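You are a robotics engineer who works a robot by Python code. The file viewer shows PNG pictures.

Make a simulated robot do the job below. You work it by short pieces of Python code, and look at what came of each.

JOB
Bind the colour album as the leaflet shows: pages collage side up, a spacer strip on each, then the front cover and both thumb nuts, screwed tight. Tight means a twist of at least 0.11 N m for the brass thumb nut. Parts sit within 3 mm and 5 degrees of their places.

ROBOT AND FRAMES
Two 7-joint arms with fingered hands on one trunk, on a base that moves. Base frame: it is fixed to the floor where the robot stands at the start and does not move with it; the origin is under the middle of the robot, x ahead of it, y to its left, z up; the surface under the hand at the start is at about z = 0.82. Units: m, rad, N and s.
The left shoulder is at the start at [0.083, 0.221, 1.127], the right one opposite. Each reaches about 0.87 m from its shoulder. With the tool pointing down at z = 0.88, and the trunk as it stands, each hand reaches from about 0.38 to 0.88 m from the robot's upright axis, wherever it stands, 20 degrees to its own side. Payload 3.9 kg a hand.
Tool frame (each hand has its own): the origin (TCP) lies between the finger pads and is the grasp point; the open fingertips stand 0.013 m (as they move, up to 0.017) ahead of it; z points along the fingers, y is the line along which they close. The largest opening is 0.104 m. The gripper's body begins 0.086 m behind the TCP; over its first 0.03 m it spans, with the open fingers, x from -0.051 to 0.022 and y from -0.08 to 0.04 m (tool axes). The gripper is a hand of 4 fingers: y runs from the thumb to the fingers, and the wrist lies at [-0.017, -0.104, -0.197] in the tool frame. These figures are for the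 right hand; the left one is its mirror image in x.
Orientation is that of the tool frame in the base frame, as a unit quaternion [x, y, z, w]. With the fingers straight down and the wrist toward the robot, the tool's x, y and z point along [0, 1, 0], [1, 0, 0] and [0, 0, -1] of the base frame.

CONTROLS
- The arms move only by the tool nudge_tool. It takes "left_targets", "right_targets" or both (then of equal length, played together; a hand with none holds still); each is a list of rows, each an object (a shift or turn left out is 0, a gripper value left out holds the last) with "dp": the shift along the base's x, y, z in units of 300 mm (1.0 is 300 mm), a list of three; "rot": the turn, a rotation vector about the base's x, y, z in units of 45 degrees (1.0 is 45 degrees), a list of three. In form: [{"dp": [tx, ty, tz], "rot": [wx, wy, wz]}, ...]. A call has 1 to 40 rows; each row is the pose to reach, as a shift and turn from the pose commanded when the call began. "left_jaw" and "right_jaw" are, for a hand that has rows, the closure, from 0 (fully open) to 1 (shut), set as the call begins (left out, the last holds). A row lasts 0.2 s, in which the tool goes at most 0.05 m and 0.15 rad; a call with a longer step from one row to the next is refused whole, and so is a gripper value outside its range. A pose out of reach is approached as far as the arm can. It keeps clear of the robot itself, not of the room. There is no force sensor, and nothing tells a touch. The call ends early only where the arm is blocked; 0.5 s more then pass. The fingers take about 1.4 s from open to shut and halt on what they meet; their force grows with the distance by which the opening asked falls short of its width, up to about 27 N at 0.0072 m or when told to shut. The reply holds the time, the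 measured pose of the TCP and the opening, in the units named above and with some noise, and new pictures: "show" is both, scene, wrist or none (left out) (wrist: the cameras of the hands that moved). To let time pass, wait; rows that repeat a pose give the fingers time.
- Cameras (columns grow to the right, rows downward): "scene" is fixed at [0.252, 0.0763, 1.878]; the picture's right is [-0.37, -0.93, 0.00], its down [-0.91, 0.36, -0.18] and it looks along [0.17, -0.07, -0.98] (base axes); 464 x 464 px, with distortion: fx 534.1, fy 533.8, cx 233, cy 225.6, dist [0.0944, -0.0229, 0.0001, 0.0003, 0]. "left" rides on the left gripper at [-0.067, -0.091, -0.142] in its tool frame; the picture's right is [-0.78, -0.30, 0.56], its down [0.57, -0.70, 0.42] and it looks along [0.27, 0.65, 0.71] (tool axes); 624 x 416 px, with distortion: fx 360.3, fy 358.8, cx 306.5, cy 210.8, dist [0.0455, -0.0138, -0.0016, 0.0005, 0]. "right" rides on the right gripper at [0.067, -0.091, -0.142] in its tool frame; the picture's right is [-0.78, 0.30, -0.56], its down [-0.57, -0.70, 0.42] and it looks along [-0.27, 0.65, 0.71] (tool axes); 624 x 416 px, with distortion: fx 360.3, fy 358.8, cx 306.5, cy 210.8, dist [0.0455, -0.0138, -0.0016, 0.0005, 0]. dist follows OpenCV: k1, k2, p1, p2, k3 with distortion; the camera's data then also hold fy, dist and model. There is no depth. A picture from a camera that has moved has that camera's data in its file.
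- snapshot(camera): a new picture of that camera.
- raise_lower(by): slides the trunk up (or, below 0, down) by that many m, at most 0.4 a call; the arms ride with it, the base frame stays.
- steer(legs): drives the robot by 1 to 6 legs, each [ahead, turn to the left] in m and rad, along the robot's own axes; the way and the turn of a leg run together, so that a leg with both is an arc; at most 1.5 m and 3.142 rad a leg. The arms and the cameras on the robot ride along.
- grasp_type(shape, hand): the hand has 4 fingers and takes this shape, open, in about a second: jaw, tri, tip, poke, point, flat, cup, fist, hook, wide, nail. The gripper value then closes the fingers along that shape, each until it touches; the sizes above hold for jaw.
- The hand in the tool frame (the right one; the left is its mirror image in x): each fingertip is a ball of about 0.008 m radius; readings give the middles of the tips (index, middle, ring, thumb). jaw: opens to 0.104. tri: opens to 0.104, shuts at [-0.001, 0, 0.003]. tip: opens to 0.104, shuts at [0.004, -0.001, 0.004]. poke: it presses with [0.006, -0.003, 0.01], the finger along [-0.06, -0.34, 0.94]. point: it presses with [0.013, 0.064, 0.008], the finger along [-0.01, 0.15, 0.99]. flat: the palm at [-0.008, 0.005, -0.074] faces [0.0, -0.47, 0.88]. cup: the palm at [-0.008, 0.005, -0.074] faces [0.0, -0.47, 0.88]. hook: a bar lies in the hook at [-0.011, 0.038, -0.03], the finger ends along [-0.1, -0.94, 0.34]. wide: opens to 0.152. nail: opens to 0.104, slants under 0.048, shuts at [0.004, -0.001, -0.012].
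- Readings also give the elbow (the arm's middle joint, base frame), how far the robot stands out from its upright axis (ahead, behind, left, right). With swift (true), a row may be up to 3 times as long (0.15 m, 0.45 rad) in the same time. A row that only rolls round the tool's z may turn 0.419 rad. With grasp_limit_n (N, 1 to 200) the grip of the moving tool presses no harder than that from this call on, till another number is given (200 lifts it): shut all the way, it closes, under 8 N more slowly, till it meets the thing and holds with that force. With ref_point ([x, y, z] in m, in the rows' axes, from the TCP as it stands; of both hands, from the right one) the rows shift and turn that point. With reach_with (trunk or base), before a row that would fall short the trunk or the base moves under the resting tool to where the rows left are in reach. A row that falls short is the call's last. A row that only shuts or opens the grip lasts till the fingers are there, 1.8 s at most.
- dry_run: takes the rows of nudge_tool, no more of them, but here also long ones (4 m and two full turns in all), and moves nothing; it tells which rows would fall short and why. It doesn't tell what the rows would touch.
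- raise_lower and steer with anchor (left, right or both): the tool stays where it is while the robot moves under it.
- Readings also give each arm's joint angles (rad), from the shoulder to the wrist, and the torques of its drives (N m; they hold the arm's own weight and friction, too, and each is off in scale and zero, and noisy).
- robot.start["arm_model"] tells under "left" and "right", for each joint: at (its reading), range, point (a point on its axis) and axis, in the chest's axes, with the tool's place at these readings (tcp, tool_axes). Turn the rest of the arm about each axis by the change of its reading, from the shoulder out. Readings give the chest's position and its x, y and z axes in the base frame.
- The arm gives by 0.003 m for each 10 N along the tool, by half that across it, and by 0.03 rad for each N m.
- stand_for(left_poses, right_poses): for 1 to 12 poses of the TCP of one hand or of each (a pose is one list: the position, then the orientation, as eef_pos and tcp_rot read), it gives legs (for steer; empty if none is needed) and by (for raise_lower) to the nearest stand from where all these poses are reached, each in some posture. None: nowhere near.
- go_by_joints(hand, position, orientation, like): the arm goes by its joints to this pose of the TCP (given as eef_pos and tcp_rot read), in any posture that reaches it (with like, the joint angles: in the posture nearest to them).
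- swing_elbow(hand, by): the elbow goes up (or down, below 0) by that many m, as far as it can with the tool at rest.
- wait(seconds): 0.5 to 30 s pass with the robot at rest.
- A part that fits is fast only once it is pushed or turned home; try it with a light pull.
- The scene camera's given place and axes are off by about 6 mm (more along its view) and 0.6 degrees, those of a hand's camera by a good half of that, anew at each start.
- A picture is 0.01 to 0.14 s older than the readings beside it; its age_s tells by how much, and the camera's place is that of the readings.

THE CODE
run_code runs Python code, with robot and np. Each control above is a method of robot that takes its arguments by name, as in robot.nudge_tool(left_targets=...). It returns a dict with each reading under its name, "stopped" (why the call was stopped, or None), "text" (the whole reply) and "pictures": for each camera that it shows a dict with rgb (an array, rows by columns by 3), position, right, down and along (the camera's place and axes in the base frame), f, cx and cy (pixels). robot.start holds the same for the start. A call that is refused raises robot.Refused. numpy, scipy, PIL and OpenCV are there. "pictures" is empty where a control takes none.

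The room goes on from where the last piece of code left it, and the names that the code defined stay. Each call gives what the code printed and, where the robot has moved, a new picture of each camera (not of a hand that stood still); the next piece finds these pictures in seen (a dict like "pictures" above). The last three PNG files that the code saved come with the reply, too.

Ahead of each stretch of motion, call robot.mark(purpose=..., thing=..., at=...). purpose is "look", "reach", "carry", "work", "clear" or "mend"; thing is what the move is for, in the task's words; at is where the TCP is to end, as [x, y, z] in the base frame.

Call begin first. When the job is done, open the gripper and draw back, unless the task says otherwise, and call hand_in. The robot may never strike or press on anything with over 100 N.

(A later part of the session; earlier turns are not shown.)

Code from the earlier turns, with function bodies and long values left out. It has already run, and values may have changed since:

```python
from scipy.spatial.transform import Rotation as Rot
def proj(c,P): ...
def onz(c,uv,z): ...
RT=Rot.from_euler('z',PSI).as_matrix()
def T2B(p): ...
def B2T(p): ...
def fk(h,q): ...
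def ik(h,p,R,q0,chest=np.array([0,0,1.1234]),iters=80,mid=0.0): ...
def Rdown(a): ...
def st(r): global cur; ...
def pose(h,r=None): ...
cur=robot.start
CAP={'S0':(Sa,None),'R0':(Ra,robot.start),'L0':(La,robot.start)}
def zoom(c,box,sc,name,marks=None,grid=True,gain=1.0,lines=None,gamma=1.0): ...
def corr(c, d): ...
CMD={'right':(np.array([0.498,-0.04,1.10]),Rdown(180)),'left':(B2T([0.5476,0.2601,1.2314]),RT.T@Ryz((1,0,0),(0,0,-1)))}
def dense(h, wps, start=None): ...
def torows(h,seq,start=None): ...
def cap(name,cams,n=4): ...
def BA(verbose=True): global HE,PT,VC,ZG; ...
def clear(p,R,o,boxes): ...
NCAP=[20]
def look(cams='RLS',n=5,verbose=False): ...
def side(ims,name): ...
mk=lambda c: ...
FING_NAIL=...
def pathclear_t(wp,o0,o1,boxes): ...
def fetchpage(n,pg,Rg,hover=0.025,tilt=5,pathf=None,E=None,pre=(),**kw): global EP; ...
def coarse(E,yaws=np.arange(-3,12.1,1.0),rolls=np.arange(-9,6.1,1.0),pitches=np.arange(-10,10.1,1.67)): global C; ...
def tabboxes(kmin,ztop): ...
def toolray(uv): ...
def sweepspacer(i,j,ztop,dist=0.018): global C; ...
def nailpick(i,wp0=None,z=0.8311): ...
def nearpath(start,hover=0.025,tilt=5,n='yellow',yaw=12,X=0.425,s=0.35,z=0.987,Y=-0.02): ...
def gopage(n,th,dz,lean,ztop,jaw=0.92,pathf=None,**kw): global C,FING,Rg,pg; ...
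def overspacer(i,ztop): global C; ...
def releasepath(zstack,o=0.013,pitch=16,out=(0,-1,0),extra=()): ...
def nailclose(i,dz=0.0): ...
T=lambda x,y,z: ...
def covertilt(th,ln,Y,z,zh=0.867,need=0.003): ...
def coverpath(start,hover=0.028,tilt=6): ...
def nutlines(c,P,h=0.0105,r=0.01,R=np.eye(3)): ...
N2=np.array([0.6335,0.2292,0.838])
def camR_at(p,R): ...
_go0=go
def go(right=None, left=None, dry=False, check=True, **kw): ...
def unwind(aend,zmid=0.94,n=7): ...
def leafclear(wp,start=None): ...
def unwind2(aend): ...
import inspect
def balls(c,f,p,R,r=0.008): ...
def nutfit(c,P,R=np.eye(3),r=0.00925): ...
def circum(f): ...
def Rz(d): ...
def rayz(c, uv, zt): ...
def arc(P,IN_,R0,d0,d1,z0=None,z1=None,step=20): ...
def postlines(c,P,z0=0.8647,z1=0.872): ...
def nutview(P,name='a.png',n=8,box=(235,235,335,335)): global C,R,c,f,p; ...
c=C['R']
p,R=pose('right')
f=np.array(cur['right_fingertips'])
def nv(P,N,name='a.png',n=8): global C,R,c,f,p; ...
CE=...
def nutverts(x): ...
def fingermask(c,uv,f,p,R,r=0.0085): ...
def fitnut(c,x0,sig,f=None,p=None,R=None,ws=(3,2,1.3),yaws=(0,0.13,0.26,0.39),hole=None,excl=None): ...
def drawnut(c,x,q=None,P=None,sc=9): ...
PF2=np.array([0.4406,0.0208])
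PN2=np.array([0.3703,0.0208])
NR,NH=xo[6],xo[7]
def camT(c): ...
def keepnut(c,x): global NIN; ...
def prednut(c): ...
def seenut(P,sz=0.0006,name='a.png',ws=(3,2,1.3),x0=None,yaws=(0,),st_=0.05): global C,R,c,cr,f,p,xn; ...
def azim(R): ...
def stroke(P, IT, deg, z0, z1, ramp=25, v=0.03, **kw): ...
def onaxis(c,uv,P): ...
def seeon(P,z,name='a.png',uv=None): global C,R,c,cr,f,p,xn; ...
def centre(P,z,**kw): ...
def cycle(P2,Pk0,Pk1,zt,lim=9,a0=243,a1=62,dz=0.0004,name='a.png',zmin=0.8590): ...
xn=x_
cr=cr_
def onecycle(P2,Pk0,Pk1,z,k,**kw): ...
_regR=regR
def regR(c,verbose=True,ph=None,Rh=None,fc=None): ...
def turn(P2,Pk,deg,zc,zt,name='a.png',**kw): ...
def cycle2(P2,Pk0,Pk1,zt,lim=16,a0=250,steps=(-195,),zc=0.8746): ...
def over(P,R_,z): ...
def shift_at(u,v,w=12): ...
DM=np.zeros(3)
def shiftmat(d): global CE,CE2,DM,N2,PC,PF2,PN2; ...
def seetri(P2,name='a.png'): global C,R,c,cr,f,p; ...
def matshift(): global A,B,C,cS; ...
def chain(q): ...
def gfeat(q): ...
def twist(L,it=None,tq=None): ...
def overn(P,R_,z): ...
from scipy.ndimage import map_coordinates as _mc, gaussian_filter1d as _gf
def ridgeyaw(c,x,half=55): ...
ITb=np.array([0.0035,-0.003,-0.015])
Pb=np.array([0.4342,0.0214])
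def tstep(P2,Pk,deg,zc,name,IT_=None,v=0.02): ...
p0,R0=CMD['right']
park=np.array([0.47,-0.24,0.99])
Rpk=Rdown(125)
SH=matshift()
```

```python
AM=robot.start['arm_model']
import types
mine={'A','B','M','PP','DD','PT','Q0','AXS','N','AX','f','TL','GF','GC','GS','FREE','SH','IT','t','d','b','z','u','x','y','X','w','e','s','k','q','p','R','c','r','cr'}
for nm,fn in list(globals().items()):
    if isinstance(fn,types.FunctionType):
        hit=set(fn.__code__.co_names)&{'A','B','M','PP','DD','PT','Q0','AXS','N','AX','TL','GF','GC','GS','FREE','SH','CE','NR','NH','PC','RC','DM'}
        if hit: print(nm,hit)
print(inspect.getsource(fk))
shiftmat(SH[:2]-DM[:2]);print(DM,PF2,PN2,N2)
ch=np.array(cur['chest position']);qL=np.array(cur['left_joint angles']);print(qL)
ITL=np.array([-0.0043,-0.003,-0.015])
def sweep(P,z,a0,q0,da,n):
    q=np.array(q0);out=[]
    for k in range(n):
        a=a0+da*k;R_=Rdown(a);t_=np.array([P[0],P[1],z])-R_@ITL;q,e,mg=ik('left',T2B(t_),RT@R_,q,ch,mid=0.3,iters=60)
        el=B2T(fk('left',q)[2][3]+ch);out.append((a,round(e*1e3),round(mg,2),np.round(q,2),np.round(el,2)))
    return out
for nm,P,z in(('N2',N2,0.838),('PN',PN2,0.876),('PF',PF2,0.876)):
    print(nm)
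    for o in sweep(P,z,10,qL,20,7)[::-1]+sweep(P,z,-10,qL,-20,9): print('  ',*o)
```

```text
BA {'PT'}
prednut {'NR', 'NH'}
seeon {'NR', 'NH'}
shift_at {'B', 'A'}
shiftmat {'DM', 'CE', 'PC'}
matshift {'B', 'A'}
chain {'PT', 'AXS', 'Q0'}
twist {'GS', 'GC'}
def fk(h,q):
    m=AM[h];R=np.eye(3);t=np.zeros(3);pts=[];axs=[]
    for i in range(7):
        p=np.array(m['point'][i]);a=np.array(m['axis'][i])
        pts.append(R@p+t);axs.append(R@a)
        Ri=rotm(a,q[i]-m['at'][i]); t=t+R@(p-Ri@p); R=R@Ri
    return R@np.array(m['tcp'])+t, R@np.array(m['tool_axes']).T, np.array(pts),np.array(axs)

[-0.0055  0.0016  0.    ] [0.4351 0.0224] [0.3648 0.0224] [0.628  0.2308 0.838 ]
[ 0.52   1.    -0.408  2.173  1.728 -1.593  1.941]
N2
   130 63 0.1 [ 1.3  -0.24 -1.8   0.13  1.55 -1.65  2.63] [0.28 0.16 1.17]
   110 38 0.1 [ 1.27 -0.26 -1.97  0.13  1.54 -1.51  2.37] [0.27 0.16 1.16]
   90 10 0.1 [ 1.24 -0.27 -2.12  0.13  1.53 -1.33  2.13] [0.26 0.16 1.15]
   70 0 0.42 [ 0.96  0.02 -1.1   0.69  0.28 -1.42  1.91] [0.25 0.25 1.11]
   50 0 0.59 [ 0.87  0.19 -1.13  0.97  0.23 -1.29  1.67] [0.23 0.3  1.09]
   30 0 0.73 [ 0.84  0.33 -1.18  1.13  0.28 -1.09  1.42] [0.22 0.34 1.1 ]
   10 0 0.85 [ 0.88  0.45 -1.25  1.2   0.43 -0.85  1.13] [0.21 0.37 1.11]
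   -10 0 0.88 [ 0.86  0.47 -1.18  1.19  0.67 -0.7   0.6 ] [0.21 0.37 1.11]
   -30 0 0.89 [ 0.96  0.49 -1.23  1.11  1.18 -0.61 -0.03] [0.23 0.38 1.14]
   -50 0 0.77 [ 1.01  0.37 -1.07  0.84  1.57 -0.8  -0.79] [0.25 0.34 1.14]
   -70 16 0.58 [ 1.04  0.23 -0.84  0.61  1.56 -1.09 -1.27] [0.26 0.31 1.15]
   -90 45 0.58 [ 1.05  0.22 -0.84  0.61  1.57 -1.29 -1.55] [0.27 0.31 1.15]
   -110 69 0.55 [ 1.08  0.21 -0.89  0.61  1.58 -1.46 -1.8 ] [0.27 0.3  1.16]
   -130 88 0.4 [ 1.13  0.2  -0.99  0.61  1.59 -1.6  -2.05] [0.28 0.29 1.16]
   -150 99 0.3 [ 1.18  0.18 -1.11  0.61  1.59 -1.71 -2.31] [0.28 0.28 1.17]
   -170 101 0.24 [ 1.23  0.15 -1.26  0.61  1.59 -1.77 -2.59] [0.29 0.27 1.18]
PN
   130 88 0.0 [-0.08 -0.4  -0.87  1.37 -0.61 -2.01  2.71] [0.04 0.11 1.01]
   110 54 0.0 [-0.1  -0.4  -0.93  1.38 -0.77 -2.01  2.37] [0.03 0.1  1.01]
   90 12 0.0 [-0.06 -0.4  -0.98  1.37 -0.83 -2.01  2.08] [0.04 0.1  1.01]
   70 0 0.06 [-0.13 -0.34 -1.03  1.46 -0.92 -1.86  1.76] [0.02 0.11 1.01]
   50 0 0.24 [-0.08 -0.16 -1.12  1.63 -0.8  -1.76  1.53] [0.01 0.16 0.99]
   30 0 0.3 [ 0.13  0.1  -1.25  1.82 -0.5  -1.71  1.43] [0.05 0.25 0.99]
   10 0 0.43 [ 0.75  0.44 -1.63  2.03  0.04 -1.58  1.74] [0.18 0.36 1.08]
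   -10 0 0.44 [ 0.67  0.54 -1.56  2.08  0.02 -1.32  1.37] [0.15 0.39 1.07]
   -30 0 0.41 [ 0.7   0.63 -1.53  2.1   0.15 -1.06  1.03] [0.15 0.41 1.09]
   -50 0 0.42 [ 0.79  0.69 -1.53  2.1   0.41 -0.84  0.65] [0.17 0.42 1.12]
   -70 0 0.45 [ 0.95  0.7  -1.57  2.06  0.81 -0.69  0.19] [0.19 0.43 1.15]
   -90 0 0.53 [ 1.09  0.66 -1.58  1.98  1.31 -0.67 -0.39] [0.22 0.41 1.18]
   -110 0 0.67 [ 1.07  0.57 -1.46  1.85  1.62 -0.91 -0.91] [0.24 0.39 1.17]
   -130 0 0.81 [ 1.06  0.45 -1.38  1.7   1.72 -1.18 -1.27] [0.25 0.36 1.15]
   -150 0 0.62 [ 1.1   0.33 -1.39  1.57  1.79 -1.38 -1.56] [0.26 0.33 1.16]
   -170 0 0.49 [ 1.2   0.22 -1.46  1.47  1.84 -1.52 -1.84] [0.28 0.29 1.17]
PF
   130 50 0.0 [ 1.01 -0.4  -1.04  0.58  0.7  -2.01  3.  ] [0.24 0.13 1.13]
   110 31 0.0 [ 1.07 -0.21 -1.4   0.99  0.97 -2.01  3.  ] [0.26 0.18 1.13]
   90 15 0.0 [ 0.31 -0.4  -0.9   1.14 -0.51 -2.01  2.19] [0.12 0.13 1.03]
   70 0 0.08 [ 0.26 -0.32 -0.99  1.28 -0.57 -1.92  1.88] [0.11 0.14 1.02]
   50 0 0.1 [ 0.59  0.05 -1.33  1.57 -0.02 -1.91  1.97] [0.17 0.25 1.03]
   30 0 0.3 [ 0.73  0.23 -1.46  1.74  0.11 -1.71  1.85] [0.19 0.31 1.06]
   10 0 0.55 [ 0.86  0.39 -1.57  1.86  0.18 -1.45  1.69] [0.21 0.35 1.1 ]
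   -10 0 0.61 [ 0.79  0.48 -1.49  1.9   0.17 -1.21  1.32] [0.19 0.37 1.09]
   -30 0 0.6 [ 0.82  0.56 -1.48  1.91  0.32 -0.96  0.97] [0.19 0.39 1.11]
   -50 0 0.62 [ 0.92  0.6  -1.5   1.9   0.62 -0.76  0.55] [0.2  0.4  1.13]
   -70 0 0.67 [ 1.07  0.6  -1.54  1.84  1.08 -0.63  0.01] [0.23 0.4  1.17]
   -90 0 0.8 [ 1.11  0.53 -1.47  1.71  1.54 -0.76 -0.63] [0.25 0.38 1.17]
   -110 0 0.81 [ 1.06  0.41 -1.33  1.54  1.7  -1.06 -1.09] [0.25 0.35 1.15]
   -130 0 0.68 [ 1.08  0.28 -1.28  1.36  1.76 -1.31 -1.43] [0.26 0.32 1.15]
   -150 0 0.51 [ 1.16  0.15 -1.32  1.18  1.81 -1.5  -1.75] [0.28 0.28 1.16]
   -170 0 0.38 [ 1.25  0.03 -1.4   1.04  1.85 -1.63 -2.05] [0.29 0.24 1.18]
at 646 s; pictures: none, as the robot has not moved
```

```python
MIR=np.diag([-1.,1,1])
def dryL(wp,start=None):
    seq=dense('left',wp);n=len(seq);k=list(range(n)) if n<=40 else [int(round(i)) for i in np.linspace(0,n-1,40)]
    return n,robot.dry_run(left_targets=torows('left',[seq[i] for i in k]))['text']
def goL(wp,**kw):
    tx=dryL(wp)[1]
    if 'every row is in reach' not in tx: print(tx);raise RuntimeError('reach')
    r=_go0(left=wp,**kw)
    if 'out of reach' in r['text']:
        print([l for l in r['text'].split('\n') if 'reach' in l]);CMD['left']=pose('left');raise RuntimeError('short')
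    return r
def capL(n=8):
    NCAP[0]+=1;return cap(str(NCAP[0]),'L',n)
C=look('LS',n=8)
cS=C['S'];u=proj(cS,T2B(np.array(N2)[None]))[0]
rail=[np.array([[0.34,y,0.864],[0.64,y,0.864]])+DM for y in(0.272,0.285,0.142,0.150)]
zoom(cS,(135,90,245,170),11,'a.png',gamma=0.8,lines=nutlines(cS,np.array(N2),0.01,0.0097)+[proj(cS,T2B(r_)) for r_ in rail])
cL=capL();zoom(cL,(230,0,450,160),5,'b.png',lines=nutlines(cL,np.array(N2),0.01,0.0097)+[proj(cL,T2B(r_)) for r_ in rail])
```

```text
at 646 s; pictures: a.png, b.png
```

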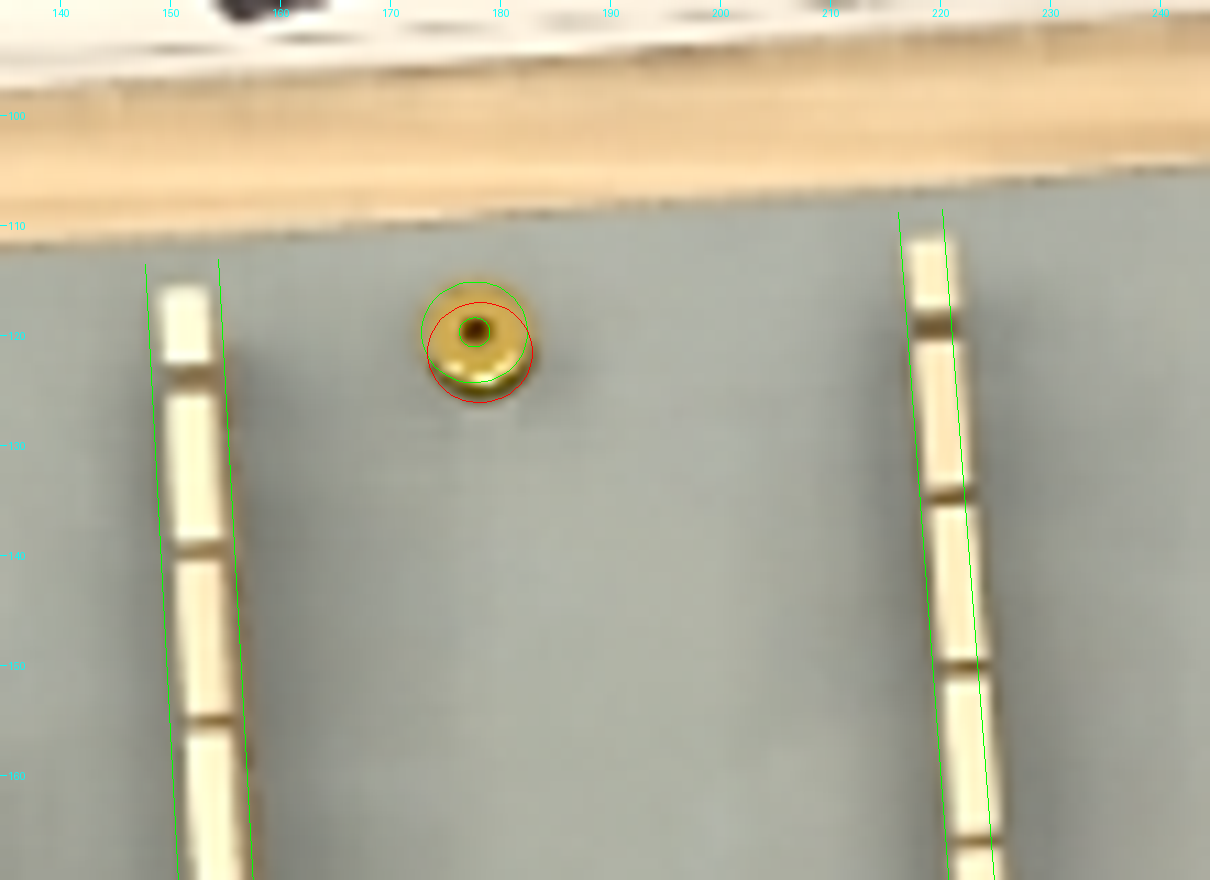

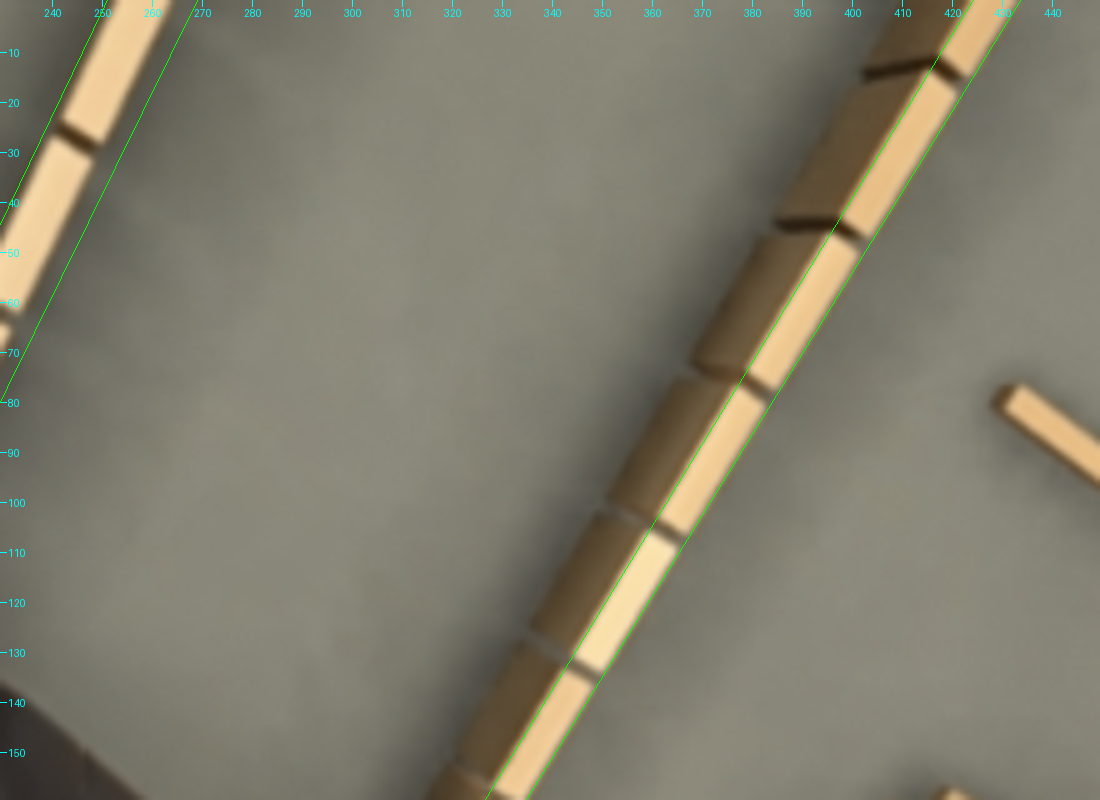

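```python
RL=[((0.335,0.1436,0.826),(0.630,0.1516,0.864)),((0.335,0.2755,0.826),(0.631,0.285,0.864))]
FING=FING_NAIL;N2=np.array(N2)
for a in (-55,-45,-35,-25,-15,0,15,30):
    R_=Rdown(a);t_=N2-R_@ITL;t_[2]=0.8222;print(a,[(round(clear(t_,R_@MIR,o,RL)[0]*1e3,1),clear(t_,R_@MIR,o,RL)[1]) for o in(0.03,0.012)])
RgL=Rdown(-30); RgL=Rot.from_rotvec(RgL[:,0]*np.radians(-1.2)).as_matrix()@RgL
tL=N2-RgL@ITL
print('turn',np.degrees(Rot.from_matrix(RgL@CMD['left'][1].T).as_rotvec()))
wp=[((0.56,0.235,0.95),RgL,0.035,1.5),(np.array([tL[0],tL[1],0.885]),RgL,0.025),(np.array([tL[0],tL[1],0.845]),RgL,0.012)]
print(dryL(wp))
RpL=Rz(60)@RgL;tp=np.array([*PN2,0.887])-RpL@ITL
wp2=wp+[(np.array([tL[0],tL[1],0.822]),RgL,0.012),(np.array([tL[0],tL[1],0.885]),RgL,0.02),(tp+[0,0,0.02],RpL,0.03),(tp,RpL,0.01)]
print(dryL(wp2))
print(dryL(wp2+[(np.array([*PN2,0.877])-Rz(d)@RpL@ITL,Rz(d)@RpL,0.03) for d in range(-20,-221,-20)]))
q=qL.copy()
for p_,R_ in dense('left',wp):
    q,e,mg=ik('left',T2B(p_),RT@R_,q,ch,mid=0.3,iters=40);print(round(e*1e3),round(mg,2),np.round(q,2),np.round(B2T(fk('left',q)[2][3]+ch),2))
```

```text
-55 [(np.float64(-3.3), np.str_('t')), (np.float64(2.2), np.str_('t'))]
-45 [(np.float64(1.4), np.str_('t')), (np.float64(6.2), np.str_('t'))]
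-35 [(np.float64(7.1), np.str_('t')), (np.float64(11.1), np.str_('t'))]
-25 [(np.float64(13.8), np.str_('t')), (np.float64(8.7), np.str_('r'))]
-15 [(np.float64(10.5), np.str_('r')), (np.float64(3.9), np.str_('r'))]
0 [(np.float64(2.5), np.str_('r')), (np.float64(0.6), np.str_('r'))]
15 [(np.float64(-2.1), np.str_('r')), (np.float64(-2.9), np.str_('r'))]
30 [(np.float64(-7.4), np.str_('r')), (np.float64(-8.5), np.str_('r'))]
turn [ 35.8454 -69.1226 -81.569 ]
(24, 'every row is in reach\nleft fingertips at the last pose, as now bent (base frame): [[0.674, 0.024, 0.842], [0.689, 0.036, 0.842], [0.703, 0.049, 0.845], [0.666, 0.045, 0.842]]')
(42, 'every row is in reach\nleft fingertips at the last pose, as now bent (base frame): [[0.369, -0.086, 0.869], [0.366, -0.067, 0.869], [0.361, -0.049, 0.872], [0.347, -0.083, 0.87]]')
(71, 'every row is in reach\nleft fingertips at the last pose, as now bent (base frame): [[0.345, -0.076, 0.859], [0.335, -0.093, 0.859], [0.327, -0.109, 0.862], [0.36, -0.093, 0.86]]')
0 0.35 [ 0.66  1.15 -0.58  2.16  1.82 -1.44  1.88] [0.08 0.51 1.2 ]
0 0.38 [ 0.77  1.18 -0.71  2.13  1.81 -1.38  1.76] [0.09 0.51 1.22]
0 0.41 [ 0.85  1.17 -0.81  2.1   1.77 -1.34  1.65] [0.1  0.51 1.23]
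0 0.44 [ 0.91  1.16 -0.89  2.07  1.72 -1.3   1.54] [0.12 0.5  1.23]
0 0.47 [ 0.96  1.14 -0.95  2.04  1.67 -1.27  1.44] [0.13 0.5  1.24]
0 0.49 [ 0.99  1.12 -1.    2.02  1.61 -1.23  1.34] [0.13 0.5  1.24]
0 0.52 [ 1.02  1.1  -1.04  2.    1.55 -1.2   1.24] [0.14 0.5  1.24]
0 0.54 [ 1.03  1.08 -1.08  1.98  1.49 -1.16  1.14] [0.15 0.49 1.24]
0 0.56 [ 1.04  1.06 -1.11  1.96  1.43 -1.12  1.04] [0.15 0.49 1.24]
0 0.58 [ 1.04  1.04 -1.13  1.94  1.36 -1.08  0.94] [0.16 0.49 1.23]
0 0.6 [ 1.03  1.02 -1.14  1.92  1.3  -1.03  0.84] [0.16 0.48 1.23]
0 0.62 [ 1.02  0.99 -1.15  1.9   1.24 -0.99  0.74] [0.16 0.48 1.22]
0 0.64 [ 1.    0.97 -1.16  1.87  1.17 -0.94  0.64] [0.16 0.48 1.21]
0 0.67 [ 0.98  0.95 -1.16  1.85  1.12 -0.89  0.53] [0.17 0.47 1.2 ]
0 0.7 [ 0.96  0.93 -1.16  1.82  1.07 -0.83  0.41] [0.17 0.47 1.2 ]
0 0.75 [ 0.94  0.89 -1.16  1.76  1.04 -0.79  0.31] [0.17 0.46 1.19]
0 0.85 [ 0.94  0.82 -1.15  1.66  1.05 -0.77  0.25] [0.18 0.45 1.18]
0 0.97 [ 0.94  0.74 -1.15  1.55  1.06 -0.76  0.18] [0.19 0.44 1.17]
0 1.06 [ 0.95  0.66 -1.14  1.42  1.09 -0.74  0.11] [0.21 0.42 1.16]
0 0.99 [ 0.95  0.59 -1.13  1.31  1.11 -0.73  0.05] [0.22 0.4  1.15]
0 0.96 [ 0.93  0.56 -1.11  1.27  1.1  -0.72  0.02] [0.22 0.39 1.14]
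0 0.94 [ 0.91  0.53 -1.1   1.23  1.09 -0.71 -0.01] [0.22 0.39 1.13]
0 0.91 [ 0.9   0.51 -1.08  1.2   1.08 -0.7  -0.04] [0.22 0.38 1.13]
0 0.9 [ 0.89  0.5  -1.07  1.19  1.07 -0.7  -0.05] [0.22 0.38 1.12]
at 646 s; pictures: scene
```

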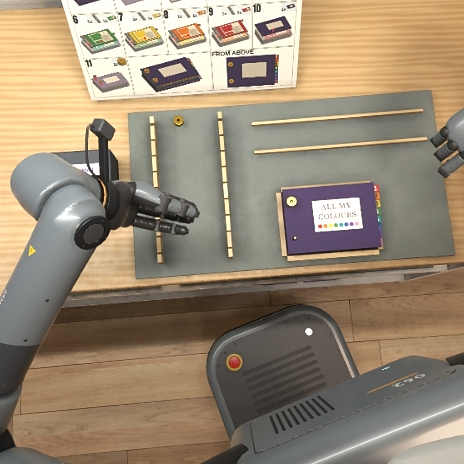

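```python
RgL=Rdown(-27); RgL=Rot.from_rotvec(RgL[:,0]*np.radians(-1.2)).as_matrix()@RgL
tL=N2-RgL@ITL
robot.mark(purpose='reach',thing='second thumb nut',at=[float(x) for x in T2B(np.array([tL[0],tL[1],0.8225]))])
st(robot.grasp_type(shape='nail',hand='left'))
wp=[((0.57,0.235,0.95),RgL,0.035,1.5),(np.array([tL[0],tL[1],0.89]),RgL,0.025),(np.array([tL[0],tL[1],0.843]),RgL,0.014)]
goL(wp,left_jaw=0.70,grasp_limit_n=5,hold=1)
cL=capL();pL,RL_=pose('left');fL=np.array(cur['left_fingertips']);print(fL)
u=proj(cL,T2B(N2[None]))[0]
zoom(cL,(u[0]-60,u[1]-60,u[0]+60,u[1]+60),8,'a.png',gamma=0.7,lines=nutlines(cL,N2,0.010,0.0097)+balls(cL,fL[[0,3]],pL,RL_))
```

```text
left 24 rows t 652.1 at [0.6332 0.2342 0.8423] err mm [ 0.4  1.  -0.7] mrad [-0.  2. -4.] open 0.032 q [ 0.84  0.48 -1.02  1.21  0.97 -0.72  0.03] elbow [0.21 0.38 1.11]
[[-0.009   0.0234 -0.0122]
 [ 0.0114 -0.0036 -0.0467]
 [ 0.0302 -0.0075 -0.0541]
 [-0.0007 -0.0238 -0.0135]]
at 652 s; pictures: scene, left, a.png
```

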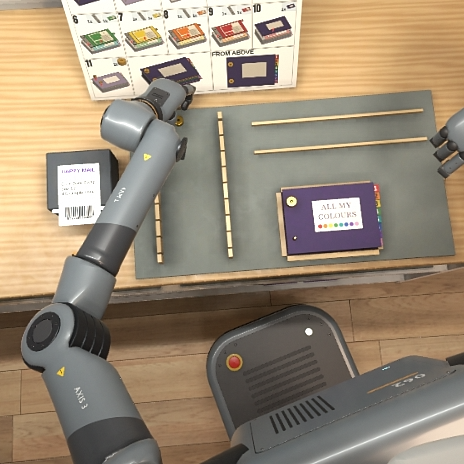

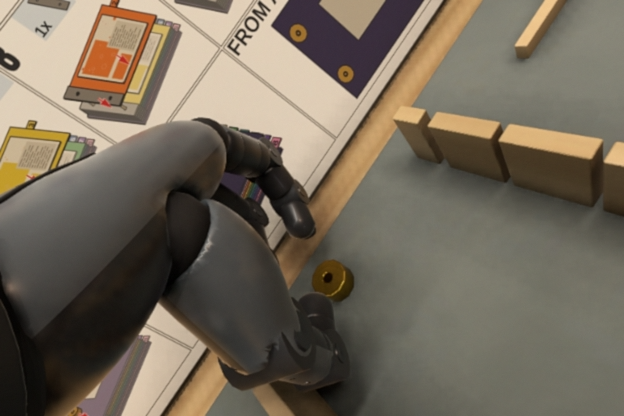

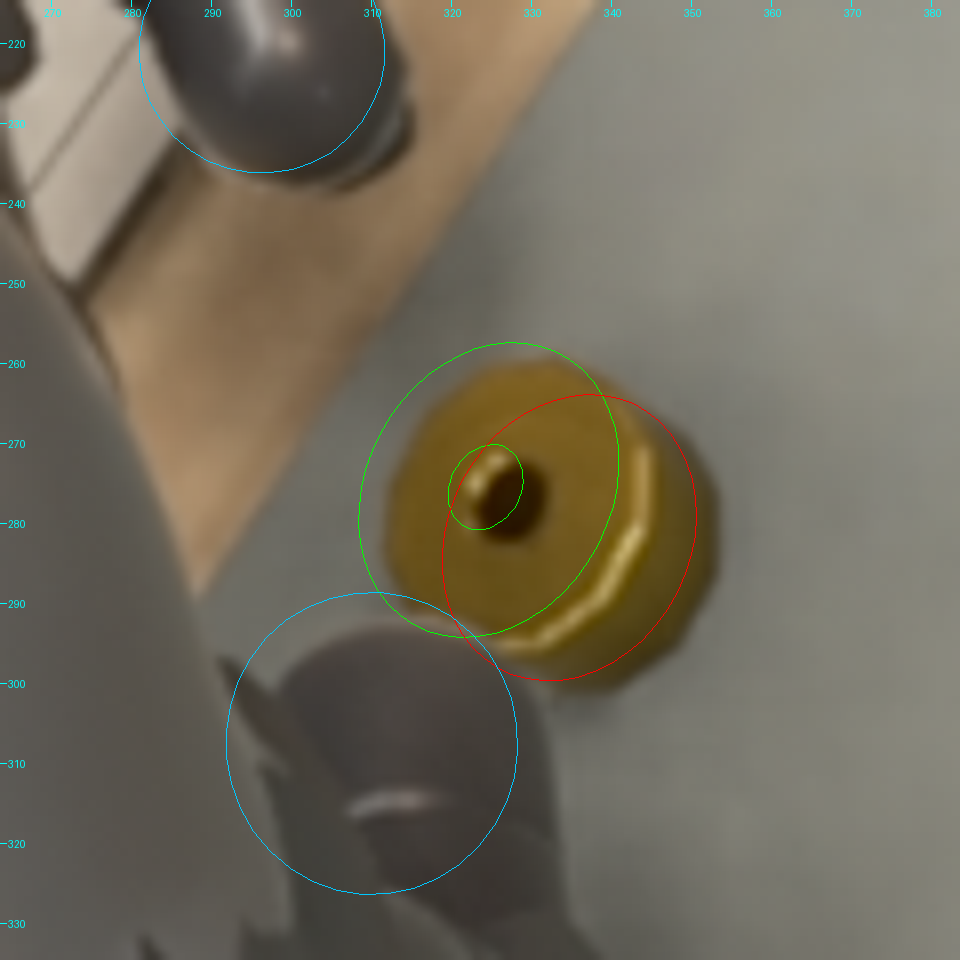

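```python
HE['L']=HE['L']+np.array([-0.0015,-0.0011,0,0,0,0])
def recapL(): return corr(CAP['L%d'%NCAP[0]][0],HE['L'])
cL=recapL()
x_,q_=fitnut(cL,np.r_[N2[:2],0.837,0,0,0,NR,NH],np.array([.003,.003,.003,1e-3,1e-3,0.3,1e-5,1e-5]),fL[[0,3]],pL,RL_)
print(B2T(onz(cL,proj(cL,T2B(x_[None,:3]))[0],0.837)[0]))
N2=B2T(onz(cL,proj(cL,T2B(x_[None,:3]))[0],0.837)[0])
ITL=np.array([-0.0042,-0.002,-0.0146]);tL=N2-RgL@ITL;tL[2]=0.8222;tL[:2]-=[0.0003,0.0007]
tq0=np.array(cur['left_joint torques'])
goL([(tL,RgL,0.007)],left_jaw=0.73,hold=1)
def viewL(N,name='a.png',P=None,sz=0.002):
    global cL,pL,RL_,fL,xL
    cL=capL();pL,RL_=pose('left');fL=np.array(cur['left_fingertips'])
    xL,q=fitnut(cL,np.r_[N,0,0,0,NR,NH],np.array([.003,.003,sz,1e-3,1e-3,0.3,1e-5,1e-5]),fL[[0,3]],pL,RL_)
    print('  tips',np.round(fL[[0,3]]*1e3,1).tolist(),'open',cur['left_opening'],'tq',cur['left_joint torques'],'nut in tool',np.round(RL_.T@(xL[:3]-pL)*1e3,1))
    u=proj(cL,T2B(xL[None,:3]))[0]
    side([zoom(cL,(u[0]-40,u[1]-50,u[0]+45,u[1]+45),8,None,gamma=0.6,lines=balls(cL,fL[[0,3]],pL,RL_)),drawnutL(cL,xL,q,P)],name)
def drawnutL(c,x,q=None,P=None,sc=9):
    U=proj(c,T2B(nutverts(x)));u=U[:12].mean(0);L=[U[list(range(12))+[0]],(U[list(range(12,24))+[12]],(255,0,0))]
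    return zoom(c,(u[0]-30,u[1]-36,u[0]+42,u[1]+38),sc,None,gamma=0.6,lines=L+(postlines(c,P) if P is not None else []),marks=[(u[0],u[1])]+([(a,b,(0,200,255)) for a,b in q] if q is not None else []))
viewL(N2);print(tq0)
```

```text
nut top [0.6272 0.2306 0.839 ] tilt [ 0. -0.] yaw 20.9 r,h [9.93 9.81] n 47 sd 0.11 px [327.4 277.4]
[0.6287 0.2308 0.837 ]
left 5 rows t 653.2 at [0.6315 0.2319 0.8233] err mm [-0.8 -0.8  1.1] mrad [-1. -0. -4.] open 0.0284 q [ 0.83  0.45 -1.03  1.15  0.97 -0.69 -0.  ] elbow [0.21 0.37 1.11]
  nut top [0.6272 0.2308 0.8408] tilt [-0. -0.] yaw 20.0 r,h [9.93 9.81] n 48 sd 0.17 px [304.2 264.6]
  tips [[-8.7, 20.3, -11.9], [-1.2, -22.0, -13.7]] open 0.0284 tq [20.64, 3.94, 10.1, 4.31, -1.11, 0.58, -0.04] nut in tool [ -3.   -3.  -17.5]
[20.44  3.86 11.01  4.49 -1.24  0.68 -0.03]
at 654 s; pictures: scene, left, a.png
```

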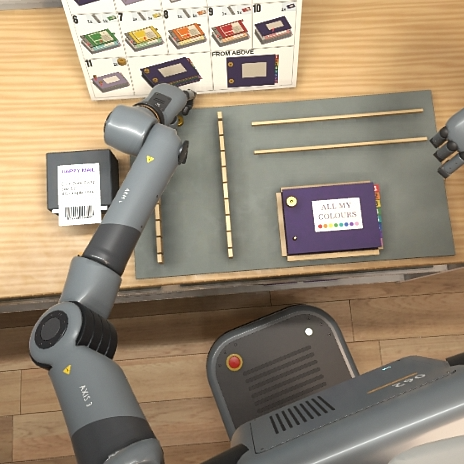

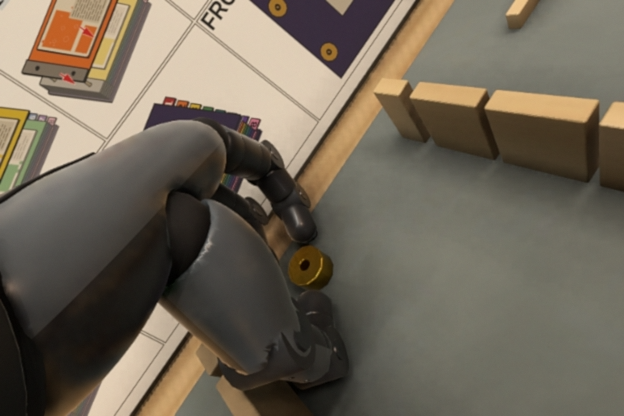

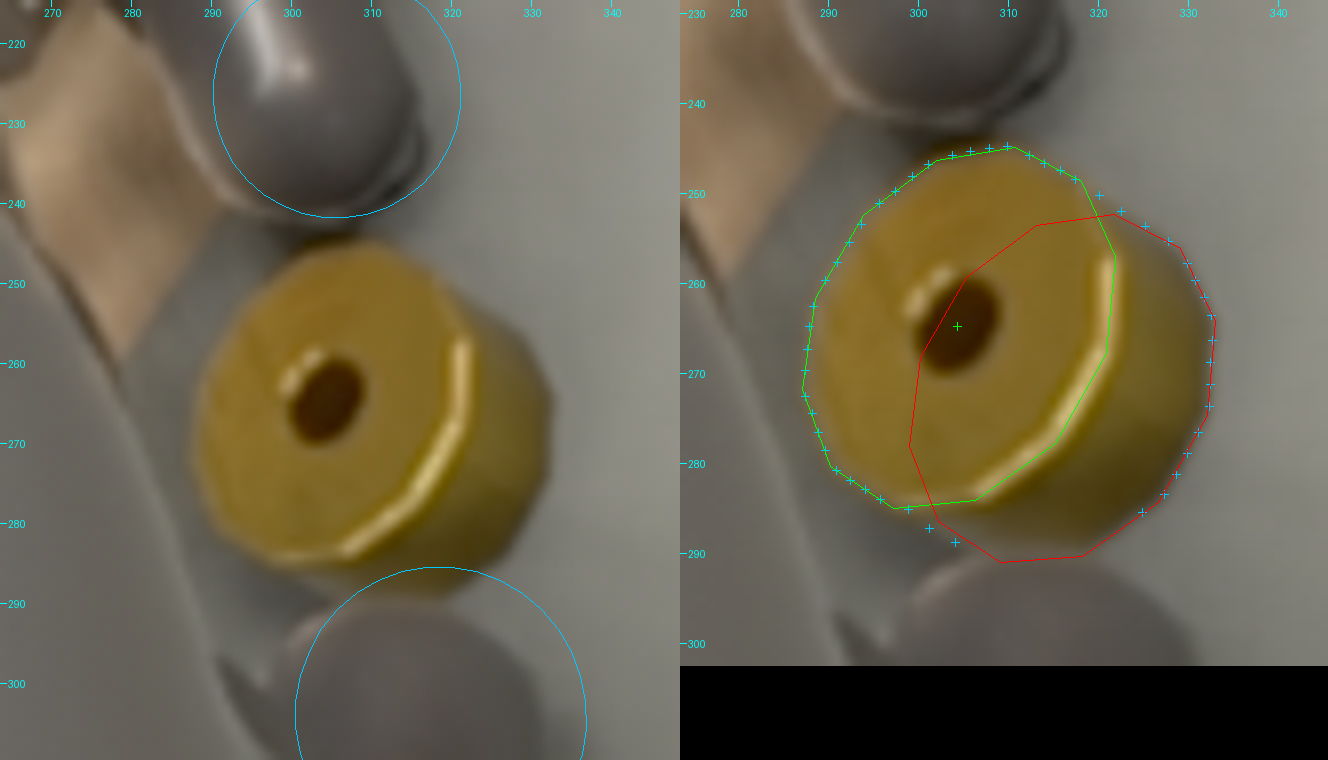

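```python
goL([(CMD['left'][0]+[0.0009,0.0016,0],None,0.003)],quiet=True)
goL([(CMD['left'][0],None,0.02)],left_jaw=1.0,grasp_limit_n=5)
viewL(xL[:3])
```

```text
left 2 rows t 655.9 at [0.6328 0.2346 0.825 ] err mm [-0.4  0.3  2.8] mrad [-2.  1. -2.] open 0.0124 q [ 0.84  0.45 -1.03  1.14  0.98 -0.68 -0.01] elbow [0.21 0.37 1.11]
  nut top [0.6265 0.2321 0.8405] tilt [ 0. -0.] yaw 13.0 r,h [9.93 9.81] n 33 sd 0.13 px [307.2 267.8]
  tips [[-8.6, 11.4, -11.6], [-0.3, -19.3, -13.5]] open 0.0124 tq [17.76, 3.66, 8.13, 3.2, -0.96, 0.45, -0.06] nut in tool [ -5.2  -4.1 -15.5]
at 656 s; pictures: scene, left, a.png
```

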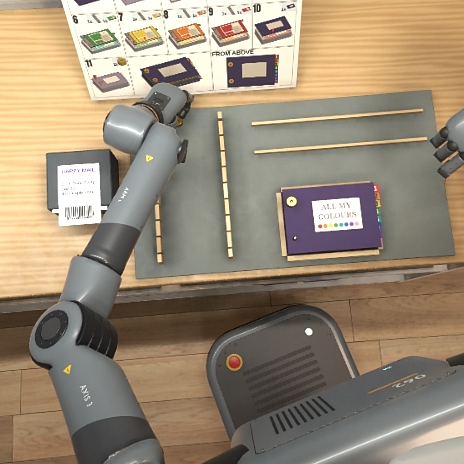

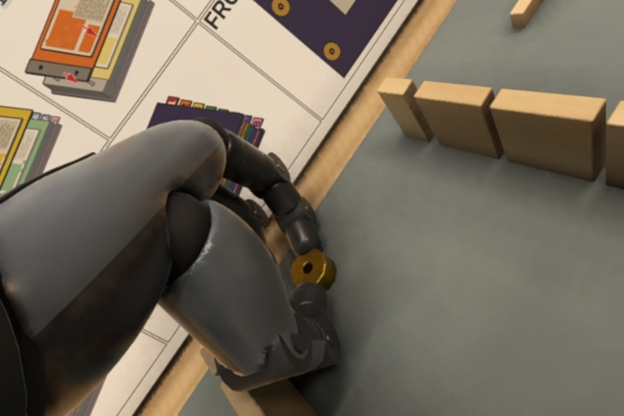

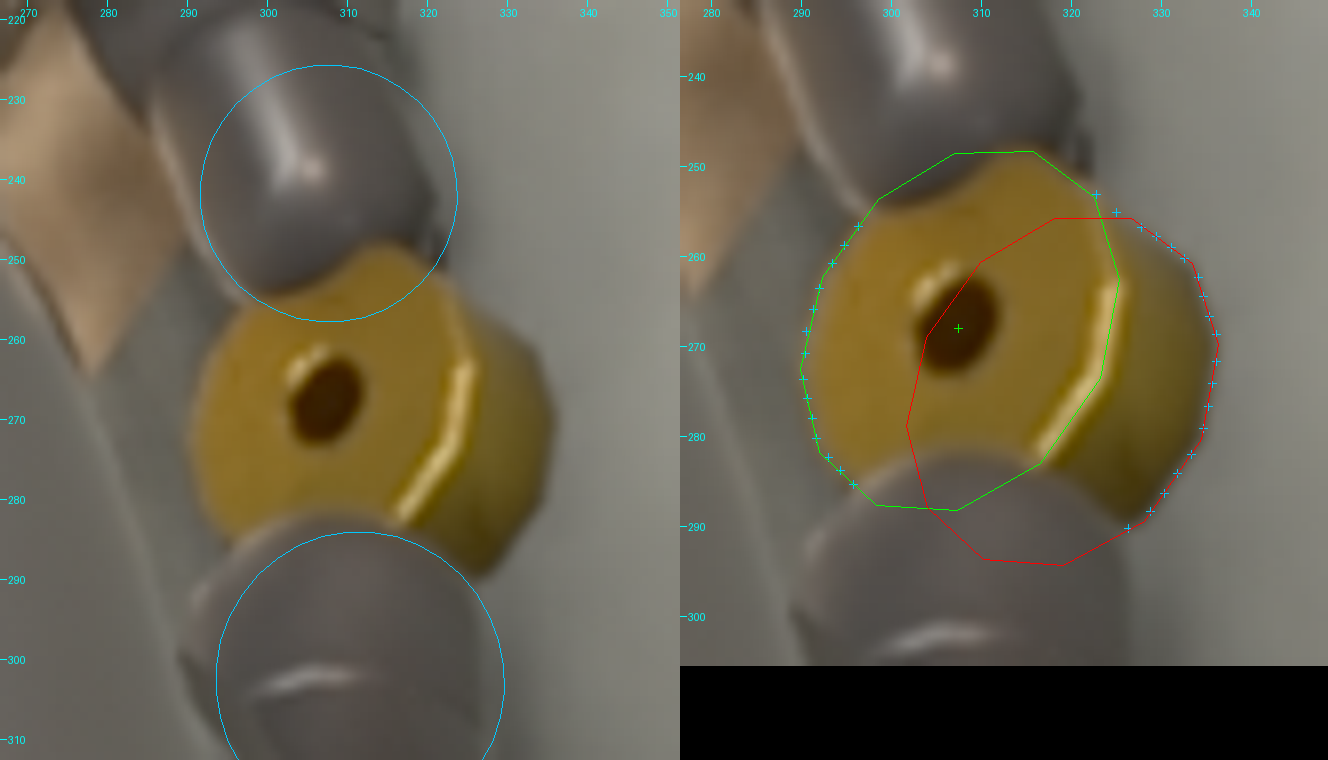

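```python
keepnut(cL,xL);NIN_L=NIN;print('distance from camera',np.linalg.norm(NIN[0]))
p0=CMD['left'][0].copy();RpL=Rz(57)@RgL
ITL=np.array([-0.0045,-0.0035,-0.015]);tp=np.array([*PN2,0.8905])-RpL@ITL
robot.mark(purpose='carry',thing='second thumb nut onto the near post',at=[float(x) for x in T2B(tp-[0,0,0.012])])
wp=[(p0+[0,0,0.025],None,0.008,1.5),(p0+[0,0,0.068],None,0.02),(np.array([0.42,0.07,0.905]),Rz(48)@RgL,0.035),(tp+[0,0,0.014],RpL,0.022),(tp,RpL,0.008)]
goL(wp,hold=1)
def regL(c,verbose=True):
    ph,Rh=pose('left');return _regR(c,verbose,ph,Rh@MIR,False)
cL=capL();pL,RL_=pose('left');fL=np.array(cur['left_fingertips']);crL=regL(cL);print(fL[[0,3]],cur['left_opening'],cur['left_joint torques'])
xp=prednut(crL);print('pred',xp[:3],proj(crL,T2B(xp[None,:3])))
zoom(crL,(0,0,624,416),2.2,'a.png',gamma=0.7,lines=[(proj(crL,T2B(CE[0][CE[2]==k])),(0,255,0)) for k in('L','lL')]+nutlines(crL,np.r_[PF2,0.8746],0.01,0.0097)+postlines(crL,PN2))
drawnutL(crL,xp,None,PN2).save('b.png')
```

```text
distance from camera 0.1693522234245672
left 21 rows t 660.4 at [0.3655 0.0283 0.8758] err mm [-0.3  0.1  0.2] mrad [-3.  0. -2.] open 0.0099 q [ 0.32  0.19 -1.36  1.89 -0.33 -1.81  1.59] elbow [0.09 0.29 1.  ]
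  reg [ 1.2 -0.5 -0.2  5.   1.2  1.4] L:11 -0.14 F:25 0.23 N:18 -0.84 lL:16 -0.01 lF:15 -0.08 lN:13 0.17 c:8 -0.08
[[-0.008   0.0106 -0.0114]
 [-0.0002 -0.0178 -0.0134]] 0.0099 [8.05, -6.73, 5.63, 6.51, -1.9, 0.06, -0.05]
pred [0.3663 0.0216 0.8916] [[307.2168 267.7664]]
at 660 s; pictures: scene, left, a.png, b.png
```

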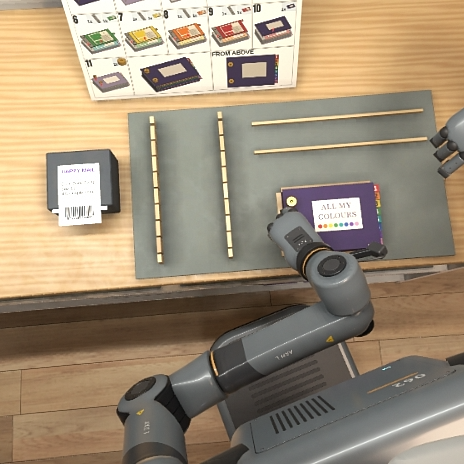

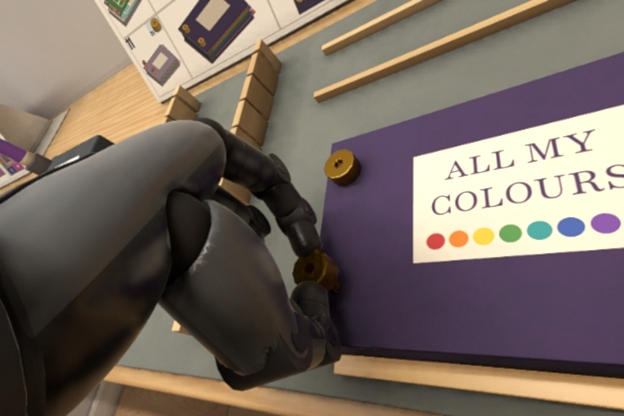

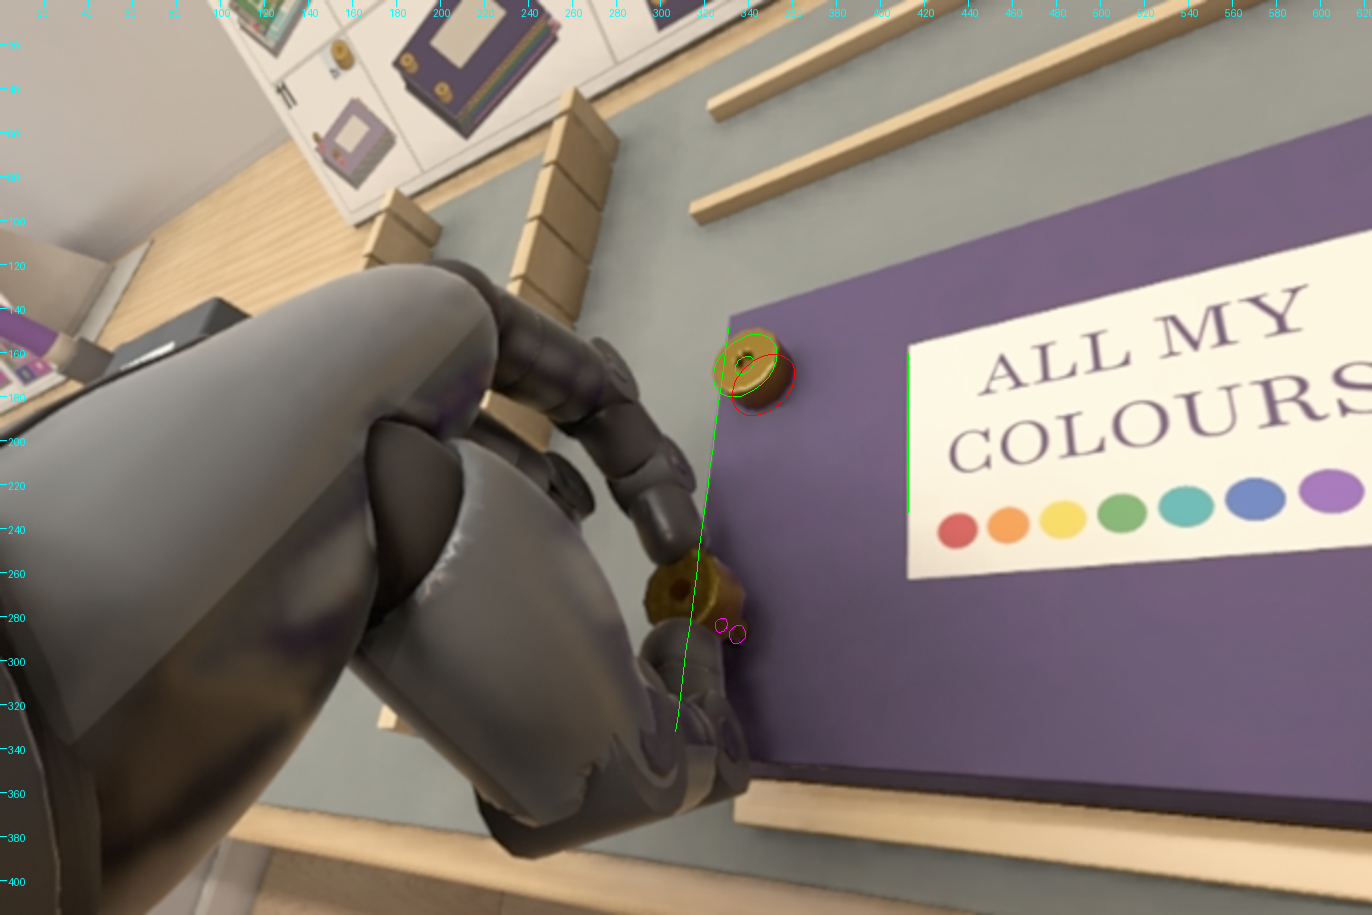

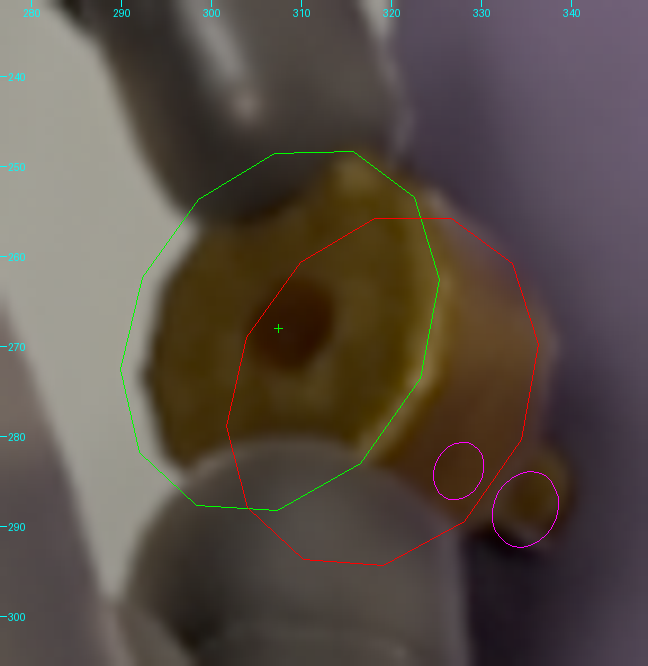

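```python
x1,q1=fitnut(crL,np.r_[B2T(onz(crL,(338.2,163.8),0.8746)[0]),0,0,0,NR,NH],np.array([.003,.003,1e-5,1e-4,1e-4,0.3,.002,.002]))
x0=xp.copy();x0[:3]=B2T(onz(crL,(309,267.5),xp[2])[0])
xh,qh=fitnut(crL,x0,np.array([.003,.003,.0015,.05,.05,0.3,1e-5,1e-5]),fL[[0,3]],pL,RL_,yaws=(0,))
def uvz(c,uv,z): return B2T(onz(c,uv,z)[0])
PNx=x1[:2]+[-0.0703,0]
side([drawnutL(crL,x1,q1,None,7),drawnutL(crL,xh,qh,None,7),zoom(crL,(320,272,348,300),18,None,gamma=0.45,lines=postlines(crL,PNx))],'a.png')
print('post by nut 1',PNx,'held bottom',nutverts(xh)[12:].mean(0))
```

```text
nut top [0.4371 0.0228 0.8746] tilt [-0. -0.] yaw 8.0 r,h [ 9.97 10.23] n 56 sd 0.35 px [337.9 163. ]
  nut top [0.3663 0.0207 0.8912] tilt [-0.3  0. ] yaw 10.3 r,h [9.93 9.81] n 24 sd 0.2 px [309.3 268. ]
post by nut 1 [0.3668 0.0228] held bottom [0.3663 0.0207 0.8814]
at 660 s; pictures: a.png
```

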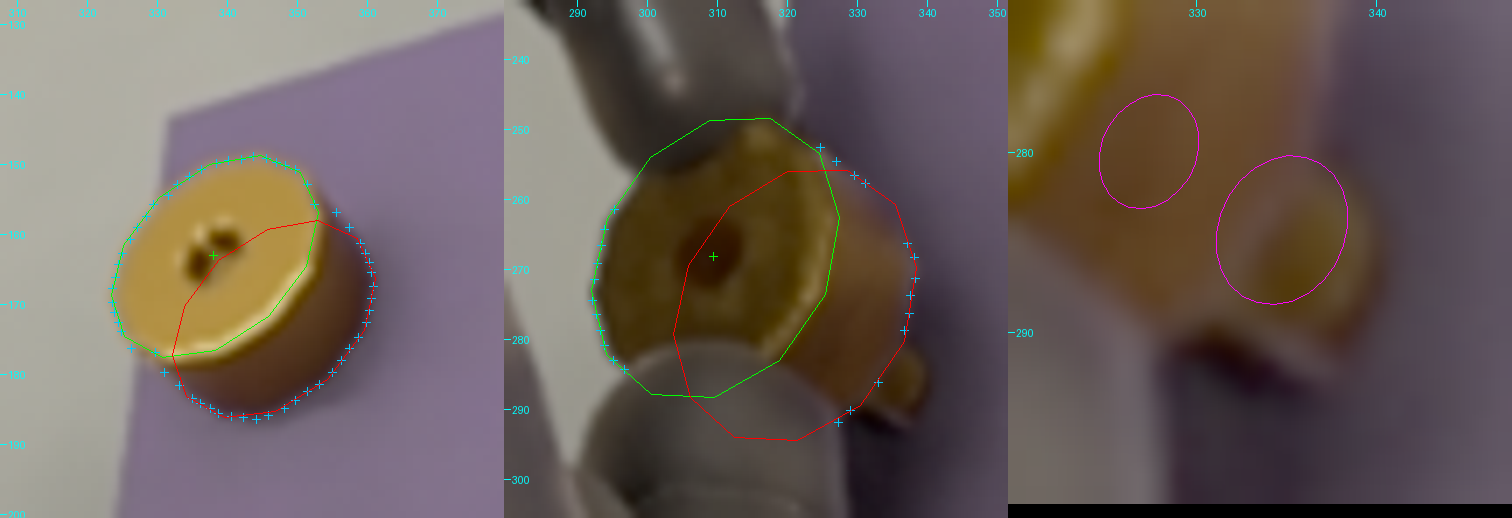

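```python
PNr=uvz(crL,(335.5,285.6),0.8647)[:2];print('post by its foot',PNr)
o_,Rc_=camT(crL);xh2=xh.copy();xh2[:3]=o_+(xh[:3]-o_)*1.004;keepnut(crL,xh2);NRL=9.97e-3
def seenutL(P,name='a.png',sz=0.0004):
    global cL,crL,pL,RL_,fL,xh
    cL=capL();pL,RL_=pose('left');fL=np.array(cur['left_fingertips']);crL=regL(cL)
    xp=prednut(crL);xp[6]=NRL
    print('  tips',np.round(fL[[0,3]]*1e3,1).tolist(),'open',cur['left_opening'],'tq',cur['left_joint torques'],'\n  pred',np.round(xp[:3],4),np.round(proj(crL,T2B(xp[None,:3]))[0],1))
    xh,q=fitnut(crL,xp,np.array([.002,.002,sz,.03,.03,0.3,1e-5,1e-5]),fL[[0,3]],pL,RL_,yaws=(0,))
    y1,_=fitnut(crL,x1,np.array([.003,.003,1e-5,1e-4,1e-4,0.3,1e-5,1e-5]),yaws=(0,))
    b=nutverts(xh)[12:].mean(0);print('  bottom centre minus post tip mm',np.round((b-[P[0],P[1],0.872])*1e3,1),' nut 1 moved',np.round((y1-x1)[:2]*1e3,1))
    u=proj(crL,T2B(xh[None,:3]))[0]
    side([zoom(crL,(u[0]-30,u[1]-36,u[0]+42,u[1]+38),9,None,gamma=0.6),drawnutL(crL,xh,q,P)],name);return b
b=nutverts(xh2)[12:].mean(0);d=np.r_[PNr-b[:2],0.8745-b[2]];print(d)
goL([(CMD['left'][0]+d,None,0.004)])
b=seenutL(PNr)
```

```text
post by its foot [0.3661 0.0223]
[-0.0004  0.0012 -0.0064]
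left 3 rows t 661.3 at [0.3639 0.0294 0.868 ] err mm [-1.5 -0.1 -1.2] mrad [-3.  0. -2.] open 0.0099 q [ 0.31  0.19 -1.36  1.88 -0.34 -1.8   1.6 ] elbow [0.09 0.28 1.  ]
  reg [ 1.3  0.1 -0.1  4.7  0.9  2.1] L:10 -0.09 F:25 0.21 N:17 -0.66 lL:16 -0.01 lF:15 -0.10 lN:13 0.13 c:8 -0.10
  tips [[-8.0, 10.6, -11.4], [-0.2, -17.8, -13.4]] open 0.0099 tq [7.87, -5.79, 5.39, 6.53, -2.03, 0.12, -0.04] 
  pred [0.3649 0.0214 0.8844] [309.3 268. ]
  nut top [0.3651 0.0217 0.884 ] tilt [0.7 1.6] yaw 12.4 r,h [9.97 9.81] n 28 sd 0.23 px [309.4 267.9]
  nut top [0.4371 0.0228 0.8746] tilt [-0. -0.] yaw 7.7 r,h [ 9.97 10.23] n 56 sd 0.31 px [333.2 154.7]
  bottom centre minus post tip mm [-1.3 -0.5  2.2]  nut 1 moved [0. 0.]
at 661 s; pictures: scene, left, a.png
```

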